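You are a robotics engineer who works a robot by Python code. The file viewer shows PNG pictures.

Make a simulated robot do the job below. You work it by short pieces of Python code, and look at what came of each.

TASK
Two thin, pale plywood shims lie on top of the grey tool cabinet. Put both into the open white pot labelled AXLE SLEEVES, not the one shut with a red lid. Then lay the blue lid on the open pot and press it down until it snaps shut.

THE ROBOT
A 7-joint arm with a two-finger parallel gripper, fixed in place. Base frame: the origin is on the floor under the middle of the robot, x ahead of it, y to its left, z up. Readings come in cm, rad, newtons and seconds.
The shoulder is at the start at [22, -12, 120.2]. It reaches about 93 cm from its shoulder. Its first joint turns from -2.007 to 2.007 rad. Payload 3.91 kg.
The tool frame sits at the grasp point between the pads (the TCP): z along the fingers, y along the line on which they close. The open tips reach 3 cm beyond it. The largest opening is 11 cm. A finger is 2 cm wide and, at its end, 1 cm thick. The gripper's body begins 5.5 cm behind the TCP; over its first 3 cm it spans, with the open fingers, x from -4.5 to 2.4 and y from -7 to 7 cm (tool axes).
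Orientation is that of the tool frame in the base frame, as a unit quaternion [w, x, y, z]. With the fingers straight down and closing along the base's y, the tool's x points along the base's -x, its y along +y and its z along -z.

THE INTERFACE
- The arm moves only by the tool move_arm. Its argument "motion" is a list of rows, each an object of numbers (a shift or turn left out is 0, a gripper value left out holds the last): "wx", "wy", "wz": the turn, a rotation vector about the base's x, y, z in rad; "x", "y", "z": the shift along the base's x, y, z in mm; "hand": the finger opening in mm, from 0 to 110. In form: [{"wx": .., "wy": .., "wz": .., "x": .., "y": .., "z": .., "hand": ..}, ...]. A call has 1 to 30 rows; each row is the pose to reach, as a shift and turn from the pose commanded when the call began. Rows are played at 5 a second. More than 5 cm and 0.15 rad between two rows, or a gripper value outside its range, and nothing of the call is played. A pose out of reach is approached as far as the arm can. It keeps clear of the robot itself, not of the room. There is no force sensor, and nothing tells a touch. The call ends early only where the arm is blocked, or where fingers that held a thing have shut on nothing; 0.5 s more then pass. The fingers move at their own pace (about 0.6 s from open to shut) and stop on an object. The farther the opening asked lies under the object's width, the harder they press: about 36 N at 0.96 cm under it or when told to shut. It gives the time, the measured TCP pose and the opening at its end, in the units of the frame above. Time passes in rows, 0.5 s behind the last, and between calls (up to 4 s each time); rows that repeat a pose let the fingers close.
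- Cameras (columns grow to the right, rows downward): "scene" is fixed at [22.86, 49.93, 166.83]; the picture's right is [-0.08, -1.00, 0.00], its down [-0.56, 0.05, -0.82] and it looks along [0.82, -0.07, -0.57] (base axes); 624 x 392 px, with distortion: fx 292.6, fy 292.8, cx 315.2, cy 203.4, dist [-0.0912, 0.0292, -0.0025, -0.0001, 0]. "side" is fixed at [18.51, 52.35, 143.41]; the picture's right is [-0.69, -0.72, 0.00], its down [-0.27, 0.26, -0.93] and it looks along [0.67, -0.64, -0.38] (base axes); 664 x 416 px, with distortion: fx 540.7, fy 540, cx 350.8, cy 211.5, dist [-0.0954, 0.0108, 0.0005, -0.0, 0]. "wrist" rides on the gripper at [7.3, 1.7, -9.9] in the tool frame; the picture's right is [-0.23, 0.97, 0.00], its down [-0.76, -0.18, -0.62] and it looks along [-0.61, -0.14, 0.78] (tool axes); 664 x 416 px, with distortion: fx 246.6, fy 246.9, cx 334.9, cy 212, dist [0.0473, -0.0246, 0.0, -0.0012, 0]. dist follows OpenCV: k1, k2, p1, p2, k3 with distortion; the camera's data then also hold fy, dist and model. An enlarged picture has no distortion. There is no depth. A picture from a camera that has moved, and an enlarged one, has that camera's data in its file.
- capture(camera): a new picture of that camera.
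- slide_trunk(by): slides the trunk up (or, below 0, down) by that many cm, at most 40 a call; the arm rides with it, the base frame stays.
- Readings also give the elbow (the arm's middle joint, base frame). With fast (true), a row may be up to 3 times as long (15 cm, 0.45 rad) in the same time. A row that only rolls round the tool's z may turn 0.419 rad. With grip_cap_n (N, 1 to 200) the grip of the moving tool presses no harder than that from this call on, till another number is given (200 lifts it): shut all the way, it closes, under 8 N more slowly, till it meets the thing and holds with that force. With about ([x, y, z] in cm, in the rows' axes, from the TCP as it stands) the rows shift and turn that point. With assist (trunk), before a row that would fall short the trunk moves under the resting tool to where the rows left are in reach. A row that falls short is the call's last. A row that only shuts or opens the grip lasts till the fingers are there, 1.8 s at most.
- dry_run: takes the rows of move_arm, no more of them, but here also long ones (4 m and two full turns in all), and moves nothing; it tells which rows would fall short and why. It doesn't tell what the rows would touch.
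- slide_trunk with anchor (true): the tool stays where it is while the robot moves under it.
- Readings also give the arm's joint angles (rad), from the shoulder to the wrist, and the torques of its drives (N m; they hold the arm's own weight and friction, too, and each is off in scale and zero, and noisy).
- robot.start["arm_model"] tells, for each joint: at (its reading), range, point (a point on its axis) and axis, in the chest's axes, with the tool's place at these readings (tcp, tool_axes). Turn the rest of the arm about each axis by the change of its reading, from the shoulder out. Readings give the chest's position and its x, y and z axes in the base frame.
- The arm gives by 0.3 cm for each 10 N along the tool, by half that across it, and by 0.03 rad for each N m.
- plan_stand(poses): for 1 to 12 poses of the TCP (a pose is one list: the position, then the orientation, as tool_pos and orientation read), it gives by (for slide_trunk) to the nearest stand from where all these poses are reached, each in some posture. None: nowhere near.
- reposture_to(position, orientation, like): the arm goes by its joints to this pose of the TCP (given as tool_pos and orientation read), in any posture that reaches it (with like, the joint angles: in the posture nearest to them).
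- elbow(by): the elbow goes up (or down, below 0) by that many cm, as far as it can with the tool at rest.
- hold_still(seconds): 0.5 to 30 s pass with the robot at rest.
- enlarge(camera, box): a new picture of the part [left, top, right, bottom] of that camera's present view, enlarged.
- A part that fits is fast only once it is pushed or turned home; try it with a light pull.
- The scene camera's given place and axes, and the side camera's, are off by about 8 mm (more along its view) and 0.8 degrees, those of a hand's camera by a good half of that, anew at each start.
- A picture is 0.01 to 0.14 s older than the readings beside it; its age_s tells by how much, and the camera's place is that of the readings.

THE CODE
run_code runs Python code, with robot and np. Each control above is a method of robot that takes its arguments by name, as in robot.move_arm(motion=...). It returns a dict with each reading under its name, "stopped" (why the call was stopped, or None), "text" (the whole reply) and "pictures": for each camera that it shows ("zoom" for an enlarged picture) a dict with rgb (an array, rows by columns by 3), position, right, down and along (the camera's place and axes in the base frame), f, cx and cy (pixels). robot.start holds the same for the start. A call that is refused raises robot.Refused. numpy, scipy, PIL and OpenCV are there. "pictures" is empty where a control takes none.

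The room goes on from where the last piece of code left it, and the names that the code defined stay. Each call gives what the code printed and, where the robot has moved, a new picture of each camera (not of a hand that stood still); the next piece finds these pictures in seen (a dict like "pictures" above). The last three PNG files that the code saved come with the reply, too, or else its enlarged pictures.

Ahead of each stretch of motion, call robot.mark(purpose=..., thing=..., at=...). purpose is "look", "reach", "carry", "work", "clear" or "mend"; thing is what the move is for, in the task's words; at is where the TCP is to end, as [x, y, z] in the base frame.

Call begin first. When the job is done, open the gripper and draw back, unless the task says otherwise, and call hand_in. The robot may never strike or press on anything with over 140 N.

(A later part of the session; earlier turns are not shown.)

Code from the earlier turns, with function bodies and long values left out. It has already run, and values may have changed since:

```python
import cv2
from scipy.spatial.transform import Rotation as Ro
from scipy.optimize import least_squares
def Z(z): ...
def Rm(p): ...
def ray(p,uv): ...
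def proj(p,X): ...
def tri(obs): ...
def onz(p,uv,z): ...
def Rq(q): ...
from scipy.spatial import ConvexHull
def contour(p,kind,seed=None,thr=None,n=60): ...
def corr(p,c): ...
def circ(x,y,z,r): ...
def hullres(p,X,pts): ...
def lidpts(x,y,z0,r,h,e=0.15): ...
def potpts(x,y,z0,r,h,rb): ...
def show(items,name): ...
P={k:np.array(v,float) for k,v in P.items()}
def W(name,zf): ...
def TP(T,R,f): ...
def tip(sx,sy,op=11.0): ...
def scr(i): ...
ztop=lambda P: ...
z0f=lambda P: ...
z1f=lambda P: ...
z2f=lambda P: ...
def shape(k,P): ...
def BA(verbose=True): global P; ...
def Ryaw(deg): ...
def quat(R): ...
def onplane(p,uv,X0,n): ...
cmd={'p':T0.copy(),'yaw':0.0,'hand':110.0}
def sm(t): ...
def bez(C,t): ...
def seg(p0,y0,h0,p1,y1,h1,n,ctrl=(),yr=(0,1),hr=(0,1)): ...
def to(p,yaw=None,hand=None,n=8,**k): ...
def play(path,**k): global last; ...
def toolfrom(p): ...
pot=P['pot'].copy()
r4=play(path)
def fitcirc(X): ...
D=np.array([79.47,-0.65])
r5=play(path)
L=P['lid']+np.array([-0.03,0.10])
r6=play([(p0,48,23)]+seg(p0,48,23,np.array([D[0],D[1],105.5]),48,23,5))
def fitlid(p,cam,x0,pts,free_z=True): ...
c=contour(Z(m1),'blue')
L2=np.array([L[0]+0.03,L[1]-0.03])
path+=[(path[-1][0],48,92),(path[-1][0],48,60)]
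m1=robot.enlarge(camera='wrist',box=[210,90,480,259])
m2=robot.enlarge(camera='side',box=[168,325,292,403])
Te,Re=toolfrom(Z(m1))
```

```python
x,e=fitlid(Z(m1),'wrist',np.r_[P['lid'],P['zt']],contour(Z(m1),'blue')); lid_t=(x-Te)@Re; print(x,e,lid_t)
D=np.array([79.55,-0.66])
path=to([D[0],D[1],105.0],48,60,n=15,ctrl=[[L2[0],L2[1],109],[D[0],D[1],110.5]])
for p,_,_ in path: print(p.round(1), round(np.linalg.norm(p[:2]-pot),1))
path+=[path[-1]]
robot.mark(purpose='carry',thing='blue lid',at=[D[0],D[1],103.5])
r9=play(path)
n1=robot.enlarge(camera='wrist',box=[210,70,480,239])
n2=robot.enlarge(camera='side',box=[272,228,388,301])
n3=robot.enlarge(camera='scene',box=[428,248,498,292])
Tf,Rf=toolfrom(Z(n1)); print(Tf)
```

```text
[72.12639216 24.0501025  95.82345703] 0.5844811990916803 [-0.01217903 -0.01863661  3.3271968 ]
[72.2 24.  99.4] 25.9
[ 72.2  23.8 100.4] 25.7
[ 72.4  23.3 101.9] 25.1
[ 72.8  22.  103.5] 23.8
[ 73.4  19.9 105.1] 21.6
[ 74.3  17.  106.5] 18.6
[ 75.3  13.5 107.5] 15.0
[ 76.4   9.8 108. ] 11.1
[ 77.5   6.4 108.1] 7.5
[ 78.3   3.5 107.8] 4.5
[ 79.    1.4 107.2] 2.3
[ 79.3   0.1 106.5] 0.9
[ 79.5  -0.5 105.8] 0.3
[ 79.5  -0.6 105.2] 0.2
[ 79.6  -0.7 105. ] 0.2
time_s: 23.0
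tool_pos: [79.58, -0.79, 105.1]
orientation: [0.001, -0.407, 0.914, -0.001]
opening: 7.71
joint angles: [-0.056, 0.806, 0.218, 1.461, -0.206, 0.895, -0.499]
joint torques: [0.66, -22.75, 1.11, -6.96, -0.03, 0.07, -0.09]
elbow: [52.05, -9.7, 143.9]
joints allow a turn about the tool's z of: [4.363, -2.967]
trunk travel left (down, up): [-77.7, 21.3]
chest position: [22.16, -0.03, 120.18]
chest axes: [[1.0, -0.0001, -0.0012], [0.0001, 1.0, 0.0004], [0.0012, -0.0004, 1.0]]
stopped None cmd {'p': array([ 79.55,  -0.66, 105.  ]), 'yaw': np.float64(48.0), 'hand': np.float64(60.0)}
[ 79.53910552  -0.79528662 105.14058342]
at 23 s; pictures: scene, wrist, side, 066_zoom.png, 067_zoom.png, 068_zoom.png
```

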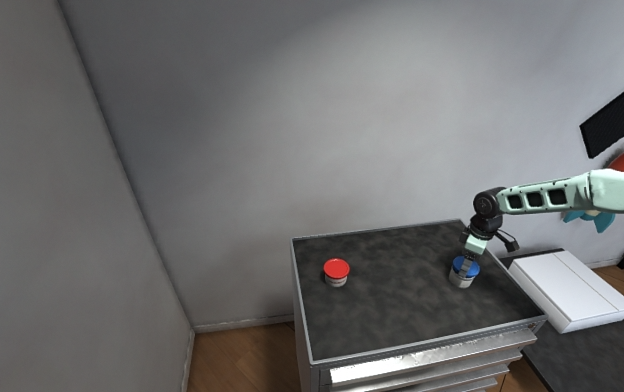

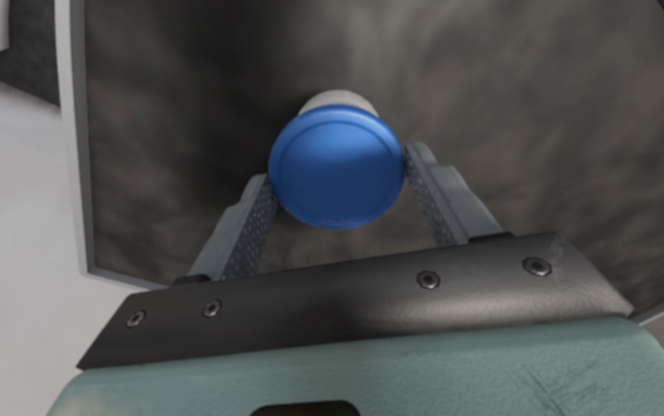

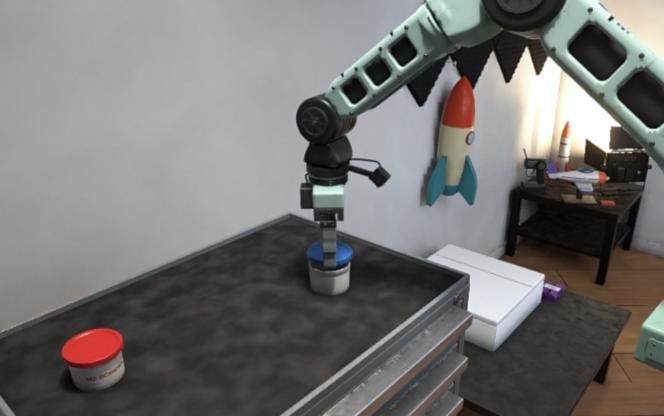

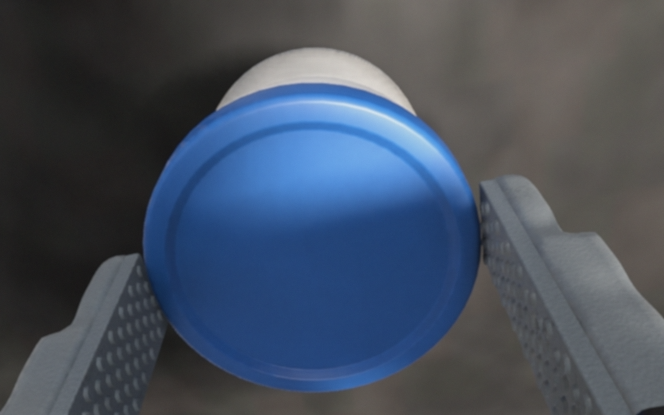

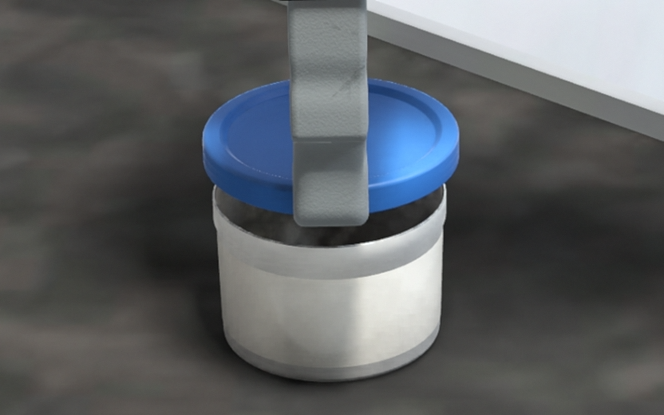

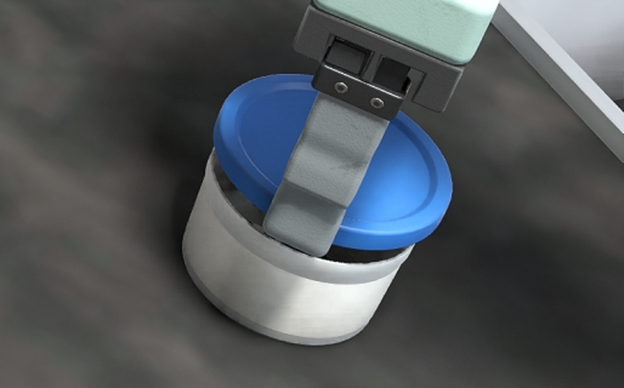

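```python
def onhull(c,tol=1.2):
    e=ConvexHull(c).equations; return c[(c@e[:,:2].T+e[:,2]).max(1)>-tol]
def fitlid3(views,x0,tilt=True):
    base=lidpts(0,0,0,*P['lidd'])
    obs=[(corr(p,P[cam]),onhull(contour(p,'blue',n=90))) for cam,p in views]
    def f(x):
        X=base@Ro.from_rotvec([x[3],x[4],0]).as_matrix().T+x[:3]
        return np.concatenate([hullres(pc,X,c)+0.3 for pc,c in obs]+[x[3:5]*(0 if tilt else 1e4)])
    s=least_squares(f,np.r_[x0,0,0],loss='soft_l1'); return s.x,np.abs(s.fun).mean()
V=[('wrist',Z(n1)),('side',Z(n2)),('scene',Z(n3))]
print(fitlid3(V,[79.5,-0.8,102])); print(fitlid3(V[1:],[79.5,-0.8,102])); print(fitlid3(V[:1],[79.5,-0.8,102],False))
# pot foot in the wrist picture
im=Z(n1)['rgb'].astype(float).mean(2); pts=[]
for uu in range(250,385,10):
    col=im[35:85,uu]; g=np.diff(col); i=g.argmax(); pts.append((uu,35+i+0.5))
pts=np.array(pts+[(220,103),(229,88),(412,108),(402,91)])
pc=corr(Z(n1),P['wrist'])
s=least_squares(lambda x:hullres(pc,potpts(x[0],x[1],P['zt'][0],*P['potd']),pts),P['pot']); print('pot wrist',s.x,s.fun.round(1))
pp=potpts(79.55,-0.79,P['zt'][0],*P['potd'])[::3]
show([(p,[(proj(corr(p,P[c]),pp),(0,255,0)),(proj(corr(p,P[c]),circ(79.55,-0.79,101.9,3.82))[::2],(255,0,0))]) for c,p in V],'b.png')
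```

```text
(array([ 79.52080702,  -0.82055126, 101.8534661 ,   0.01166323,   0.02109562]), np.float64(7.226417934198725))
(array([ 79.4036302 ,  -0.77776388, 101.86501957,   0.01204304,   0.04960958]), np.float64(10.469175645095362))
(array([ 79.55666236,  -0.78890609, 101.7914931 ,   0.00000098,   0.00000524]), np.float64(0.6369589421891816))
pot wrist [79.48578983 -0.7384579 ] [ 0.1  0.3  0.1  0.1  0.2 -0.7 -0.5 -0.5 -0.5 -0.4 -0.4 -0.2  0.3  0.4  0.   1.4 -0.3  1.9]
at 23 s; pictures: b.png
```

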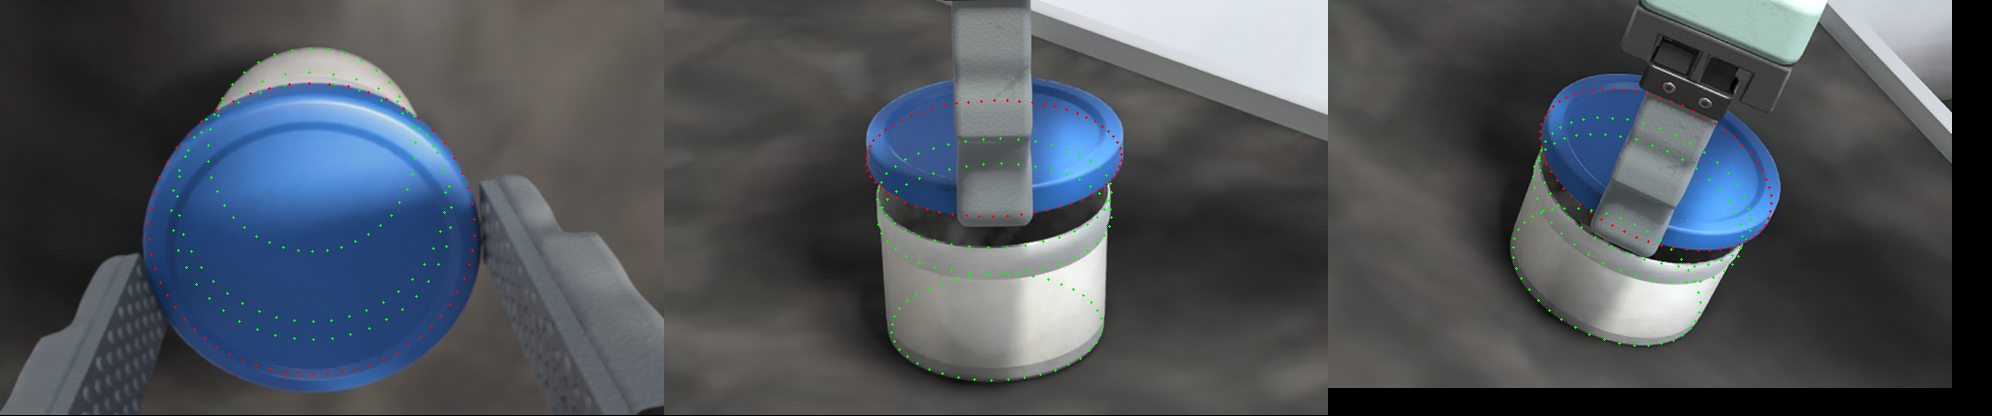

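```python
D=np.array([79.51,-0.63])
path=to([D[0],D[1],103.25],48,60,n=6)
r10=play(path)
def look3():
    global n1,n2,n3
    n1=robot.enlarge(camera='wrist',box=[210,70,480,239])
    n2=robot.enlarge(camera='side',box=[272,228,388,301])
    n3=robot.enlarge(camera='scene',box=[428,248,498,292])
    print('tool',toolfrom(Z(n1))[0])
    V=[('side',Z(n2)),('scene',Z(n3))]
    x,e=fitlid3(V,[79.5,-0.8,100.5]); print('lid',x.round(3),round(e,2))
    return x
def bluehull(p):
    im=p['rgb'].astype(float); m=((im[...,2]-im[...,0])/(im.sum(2)/3+30)>0.3).astype(np.uint8)
    m=cv2.morphologyEx(m,cv2.MORPH_OPEN,np.ones((5,5),np.uint8))
    cs,_=cv2.findContours(m,cv2.RETR_EXTERNAL,cv2.CHAIN_APPROX_NONE)
    c=onhull(np.vstack([c[:,0] for c in cs if cv2.contourArea(c)>500]).astype(float),1.0); return c[::max(1,len(c)//80)]
def fitlid3(views,x0,tilt=True):
    base=lidpts(0,0,0,*P['lidd']); obs=[(corr(p,P[cam]),bluehull(p)) for cam,p in views]
    def f(x):
        X=base@Ro.from_rotvec([x[3],x[4],0]).as_matrix().T+x[:3]
        return np.concatenate([hullres(pc,X,c)+0.3 for pc,c in obs]+[x[3:5]*(0 if tilt else 1e4)])
    s=least_squares(f,np.r_[x0,0,0],loss='soft_l1'); return s.x,np.abs(s.fun).mean()
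print('before',fitlid3(V[1:],[79.5,-0.8,102]), 'red seat',P['zt']+P['red'][2])
look3()
AM=robot.start['arm_model']
def jac(r):
    q=np.array(r['joint angles'])-AM['at']; R=np.eye(3); t=np.zeros(3); ax=[];pt=[]
    for a,p,d in zip(AM['axis'],AM['point'],q):
        a=R@np.array(a); p=R@np.array(p)+t; ax.append(a);pt.append(p)
        Q=Ro.from_rotvec(a/np.linalg.norm(a)*d).as_matrix(); R=Q@R; t=Q@(t-p)+p
    tcp=R@np.array(AM['tcp'])+t
    return np.array([np.cross(a,tcp-p)/100 for a,p in zip(ax,pt)])
tau0=np.mean([r['joint torques'] for r in (r4,r5,r6,r9)],0)
def force(r):
    J=jac(r); d=np.array(r['joint torques'])-tau0; return np.linalg.lstsq(J,d,rcond=None)[0].round(1), round(float(J[:,2]@d/(J[:,2]@J[:,2])),1)
print(force(r10))
```

```text
time_s: 24.4
tool_pos: [79.53, -0.58, 103.45]
orientation: [0.001, -0.407, 0.914, -0.001]
opening: 7.71
joint angles: [-0.063, 0.833, 0.213, 1.464, -0.211, 0.867, -0.494]
joint torques: [-0.28, -21.88, 0.82, -6.4, -0.06, -0.02, -0.01]
elbow: [52.78, -9.17, 143.16]
joints allow a turn about the tool's z of: [4.363, -2.967]
trunk travel left (down, up): [-77.7, 21.3]
chest position: [22.16, -0.03, 120.19]
chest axes: [[1.0, 0.0, -0.0011], [0.0, 1.0, 0.0004], [0.0011, -0.0004, 1.0]]
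stopped None cmd {'p': array([ 79.51,  -0.63, 103.25]), 'yaw': np.float64(48.0), 'hand': np.float64(60.0)}
before (array([ 79.53782764,  -0.83773635, 101.86076193,   0.0013518 ,  -0.00345777]), np.float64(0.36117736152956315)) red seat [100.11296357]
tool [ 79.56370725  -0.71510293 103.54523921]
lid [ 79.598  -0.753 100.272   0.002   0.001] 0.48
(array([ 1.2,  0.6, -2.9]), -2.3)
at 24 s; pictures: scene, wrist, side, 071_zoom.png, 072_zoom.png, 073_zoom.png
```

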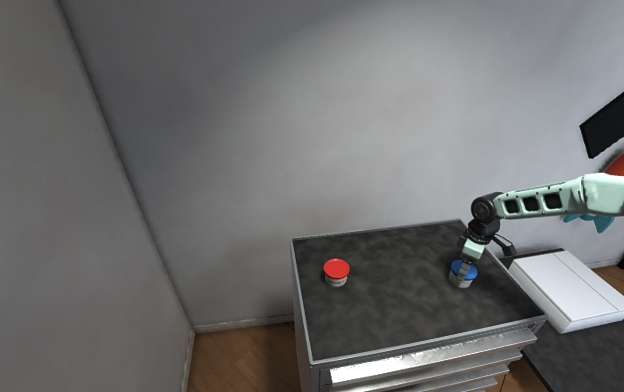

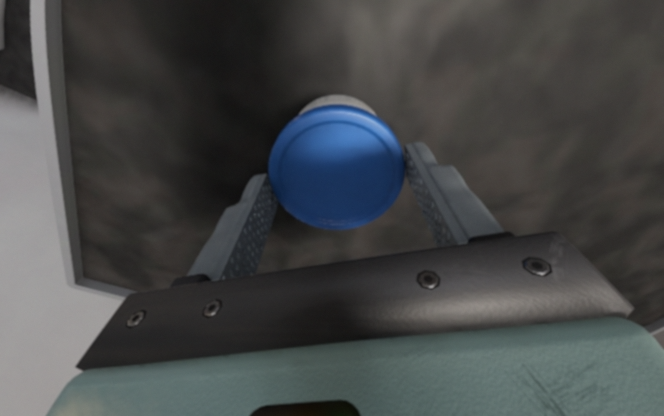

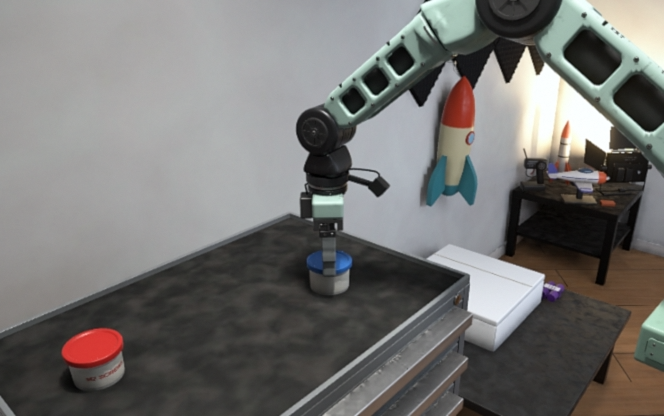

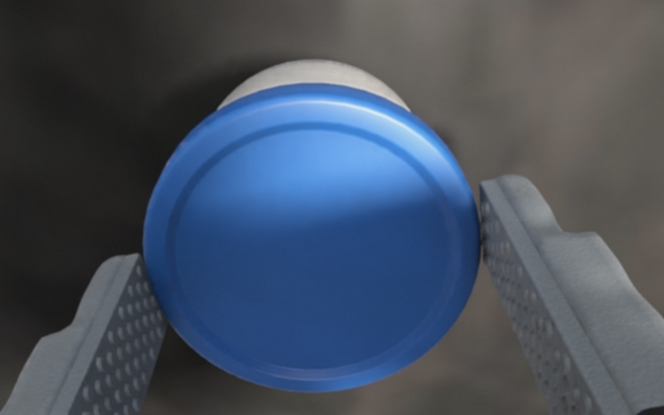

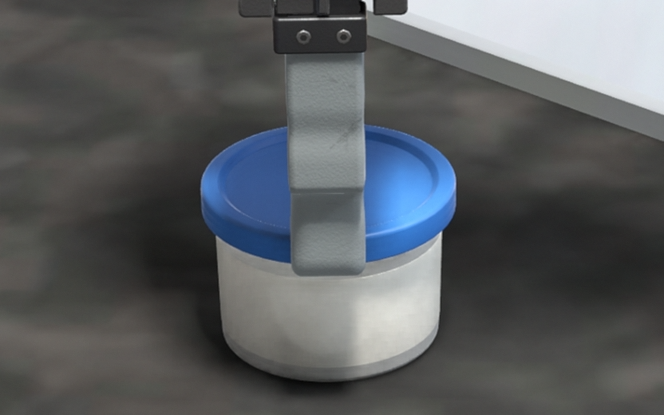

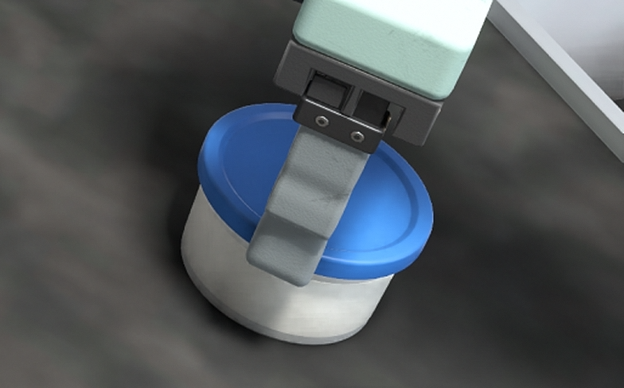

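```python
robot.mark(purpose='work',thing='blue lid',at=[D[0],D[1],103.3])
path=to([D[0],D[1],102.15],48,60,n=5); path+=[path[-1]]
r11=play(path); print(force(r11)); look3()
```

```text
time_s: 25.7
tool_pos: [79.64, -0.69, 103.34]
orientation: [0.001, -0.407, 0.914, -0.001]
opening: 7.71
joint angles: [-0.061, 0.838, 0.213, 1.461, -0.211, 0.862, -0.496]
joint torques: [1.17, -9.79, -0.71, -0.97, -0.29, -0.72, -0.08]
elbow: [52.52, -9.35, 142.84]
joints allow a turn about the tool's z of: [4.363, -2.967]
trunk travel left (down, up): [-77.7, 21.3]
chest position: [22.03, -0.09, 120.2]
chest axes: [[1.0, 0.0, -0.0002], [0.0, 1.0, 0.0003], [0.0002, -0.0003, 1.0]]
stopped None cmd {'p': array([ 79.51,  -0.63, 102.15]), 'yaw': np.float64(48.0), 'hand': np.float64(60.0)}
(array([  3.3,  -0.7, -24.4]), -22.9)
tool [ 79.59616279  -0.73554403 103.43331538]
lid [ 79.626  -0.746 100.108   0.002  -0.   ] 0.48
at 26 s; pictures: scene, wrist, side, 076_zoom.png, 077_zoom.png, 078_zoom.png
```

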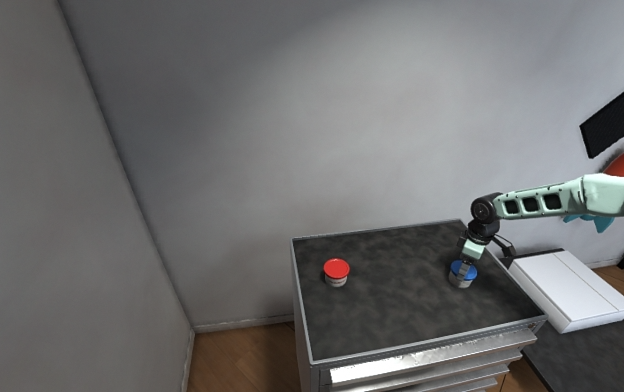

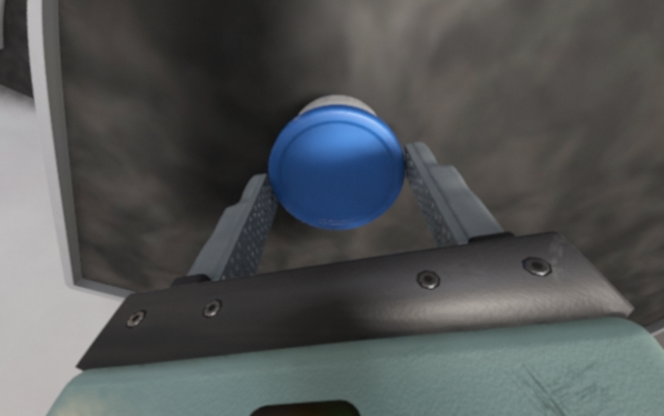

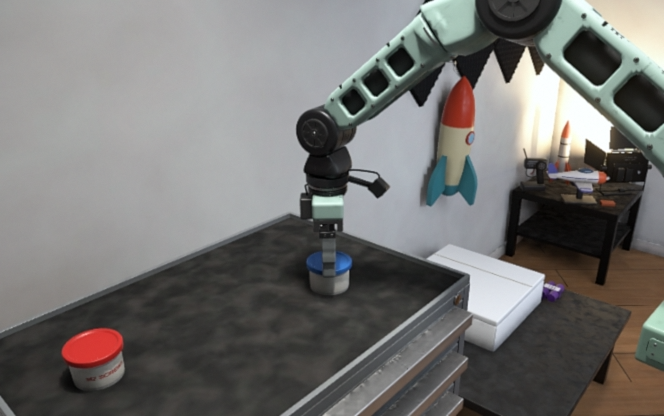

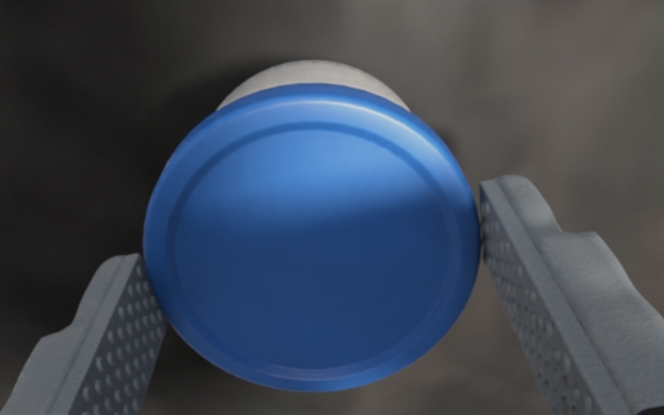

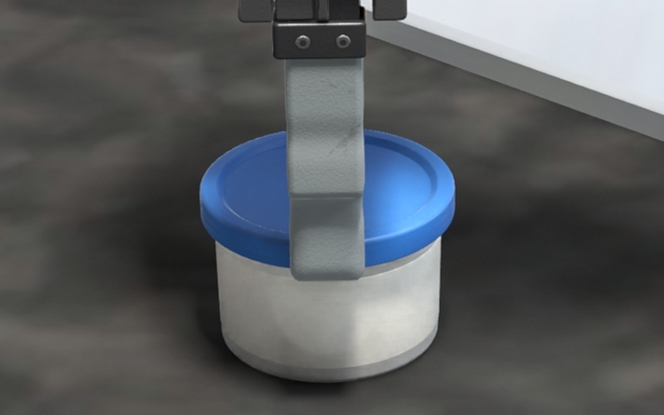

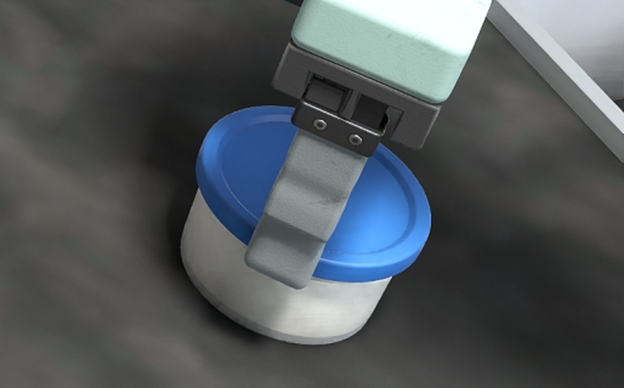

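```python
robot.mark(purpose='work',thing='blue lid',at=[D[0],D[1],104.0])
r12=play(to([D[0],D[1],103.85],48,60,n=5)); print(force(r12)); look3()
```

```text
time_s: 27.1
tool_pos: [79.59, -0.59, 103.93]
orientation: [0.001, -0.407, 0.914, -0.001]
opening: 7.71
joint angles: [-0.061, 0.824, 0.215, 1.466, -0.209, 0.874, -0.494]
joint torques: [0.08, -23.06, 1.31, -6.89, 0.02, 0.11, -0.09]
elbow: [52.44, -9.21, 143.37]
joints allow a turn about the tool's z of: [4.363, -2.967]
trunk travel left (down, up): [-77.7, 21.3]
chest position: [22.07, 0.05, 120.17]
chest axes: [[1.0, 0.0, -0.0012], [0.0, 1.0, 0.0004], [0.0012, -0.0004, 1.0]]
stopped None cmd {'p': array([ 79.51,  -0.63, 103.85]), 'yaw': np.float64(48.0), 'hand': np.float64(60.0)}
(array([ 0.8,  0.5, -0.7]), -0.2)
tool [ 79.41460352  -0.55271293 104.06446015]
lid [ 79.451  -0.675 100.741   0.003   0.002] 0.41
at 27 s; pictures: scene, wrist, side, 081_zoom.png, 082_zoom.png, 083_zoom.png
```

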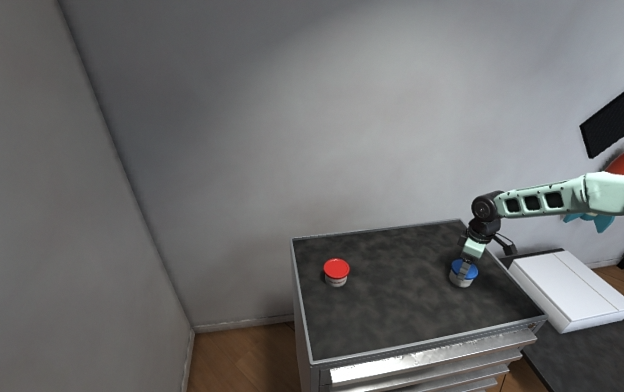

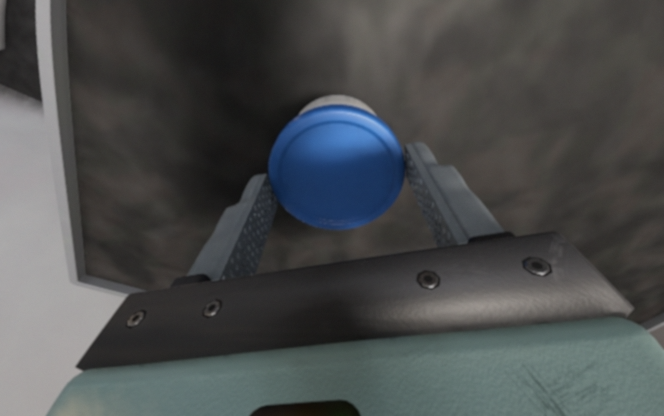

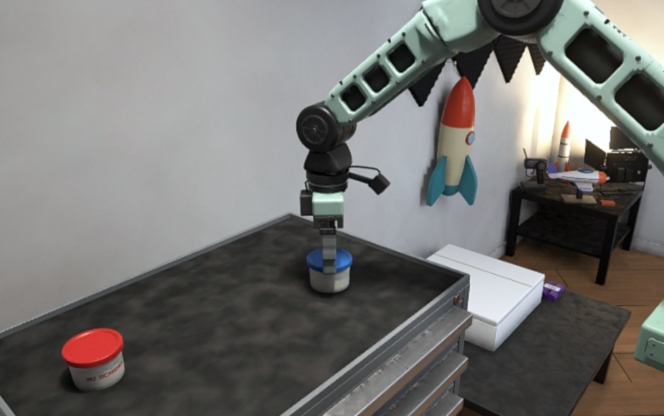

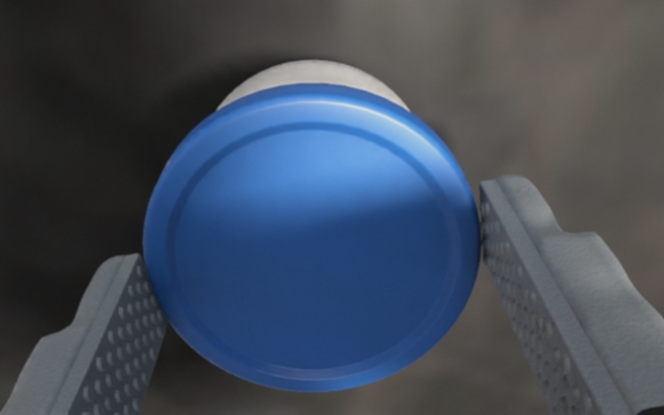

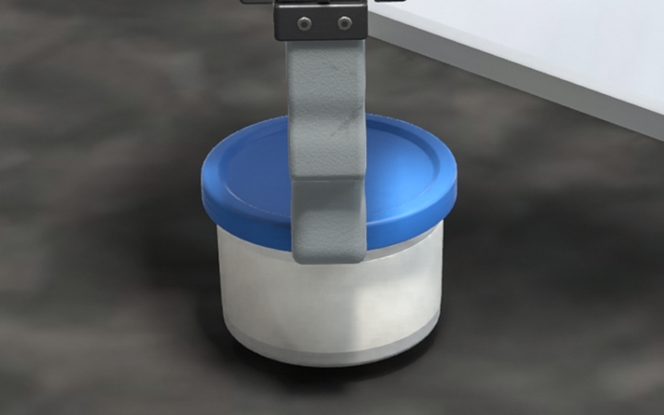

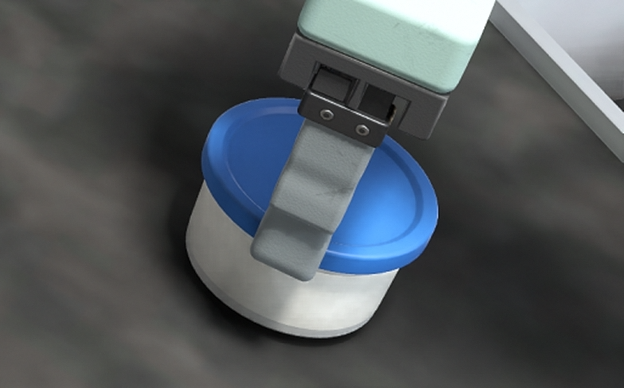

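```python
robot.mark(purpose='carry',thing='white pot with the blue lid',at=[D[0],D[1],103.3])
r13=play(to([D[0],D[1],103.1],48,60,n=3)); print(force(r13))
robot.mark(purpose='clear',thing='blue lid',at=[73,-1.5,117])
p0=cmd['p'].copy()
r14=play([(p0,48,102)]+seg(p0,48,102,np.array([73,-1.5,117.]),48,102,9,ctrl=[[D[0],D[1],113]]))
n2=robot.enlarge(camera='side',box=[272,228,388,301])
n3=robot.enlarge(camera='scene',box=[428,248,498,292])
print(fitlid3([('side',Z(n2)),('scene',Z(n3))],[79.5,-0.8,100.2]))
n4=robot.enlarge(camera='scene',box=[280,205,560,381])
```

```text
time_s: 28.0
tool_pos: [79.57, -0.72, 103.42]
orientation: [0.001, -0.407, 0.914, -0.001]
opening: 7.71
joint angles: [-0.061, 0.833, 0.213, 1.468, -0.211, 0.862, -0.494]
joint torques: [0.55, -21.29, 0.84, -5.87, -0.07, -0.1, -0.1]
elbow: [52.49, -9.2, 143.05]
joints allow a turn about the tool's z of: [4.363, -2.967]
trunk travel left (down, up): [-77.7, 21.3]
chest position: [22.06, 0.06, 120.18]
chest axes: [[1.0, 0.0, -0.0011], [0.0, 1.0, 0.0004], [0.0011, -0.0004, 1.0]]
stopped None cmd {'p': array([ 79.51,  -0.63, 103.1 ]), 'yaw': np.float64(48.0), 'hand': np.float64(60.0)}
(array([ 0.9, -0.2, -3.9]), -3.4)
time_s: 30.8
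tool_pos: [72.9, -1.62, 117.22]
orientation: [0.001, -0.407, 0.914, -0.001]
opening: 10.21
joint angles: [-0.016, 0.492, 0.258, 1.644, -0.145, 1.023, -0.518]
joint torques: [0.33, -18.83, 1.05, -7.01, 0.03, 0.1, -0.08]
elbow: [43.2, -10.51, 151.81]
joints allow a turn about the tool's z of: [4.538, -3.142]
trunk travel left (down, up): [-77.7, 21.3]
chest position: [22.05, 0.05, 120.18]
chest axes: [[1.0, 0.0, -0.001], [0.0, 1.0, 0.0004], [0.001, -0.0004, 1.0]]
stopped None cmd {'p': array([ 73. ,  -1.5, 117. ]), 'yaw': np.float64(48.0), 'hand': np.float64(102.0)}
(array([ 79.59812363,  -0.72347761, 100.15868013,   0.00122368,  -0.00249074]), np.float64(0.3650115367051544))
at 31 s; pictures: scene, wrist, side, 087_zoom.png, 088_zoom.png, 089_zoom.png
```

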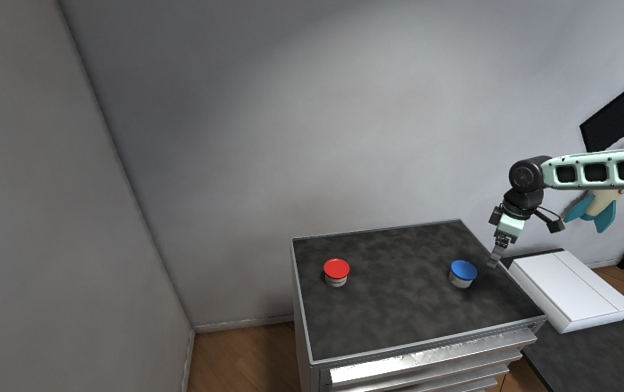

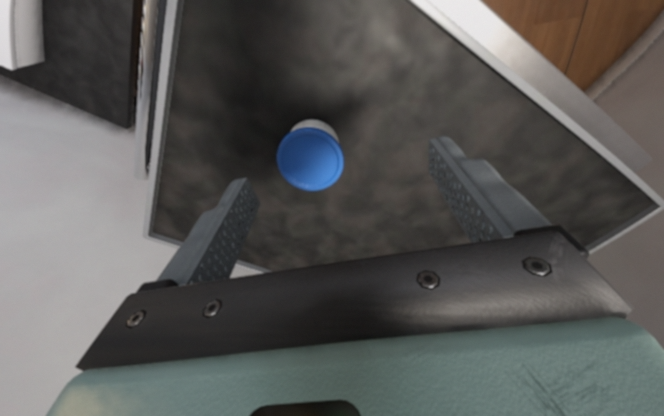

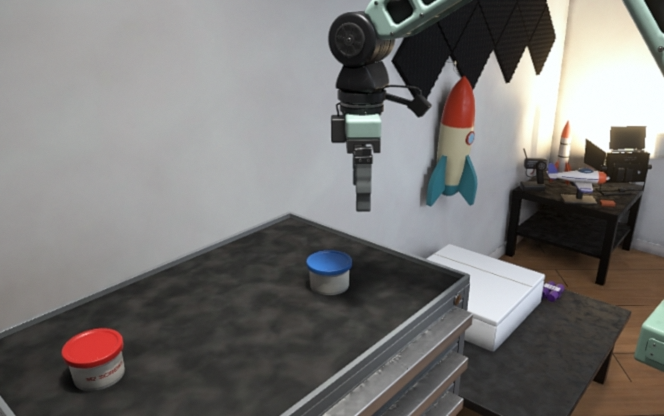

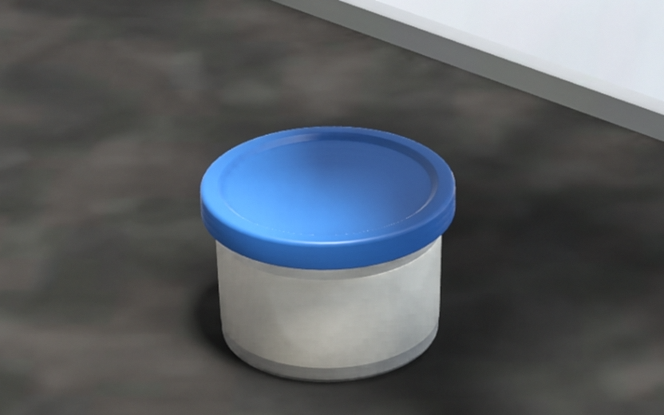

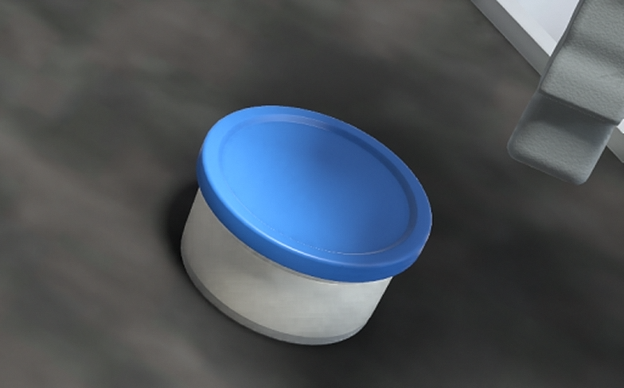

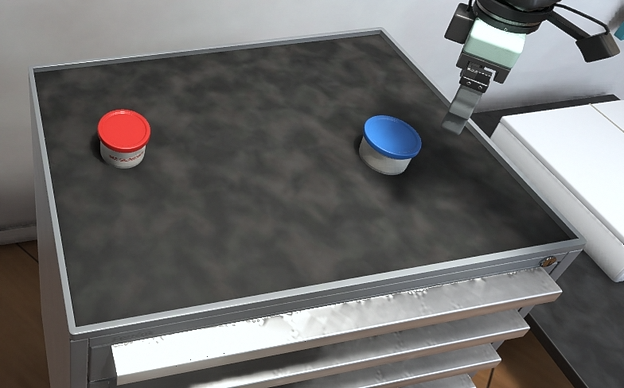

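Request:
hand_in()

```text
Handed in.
```

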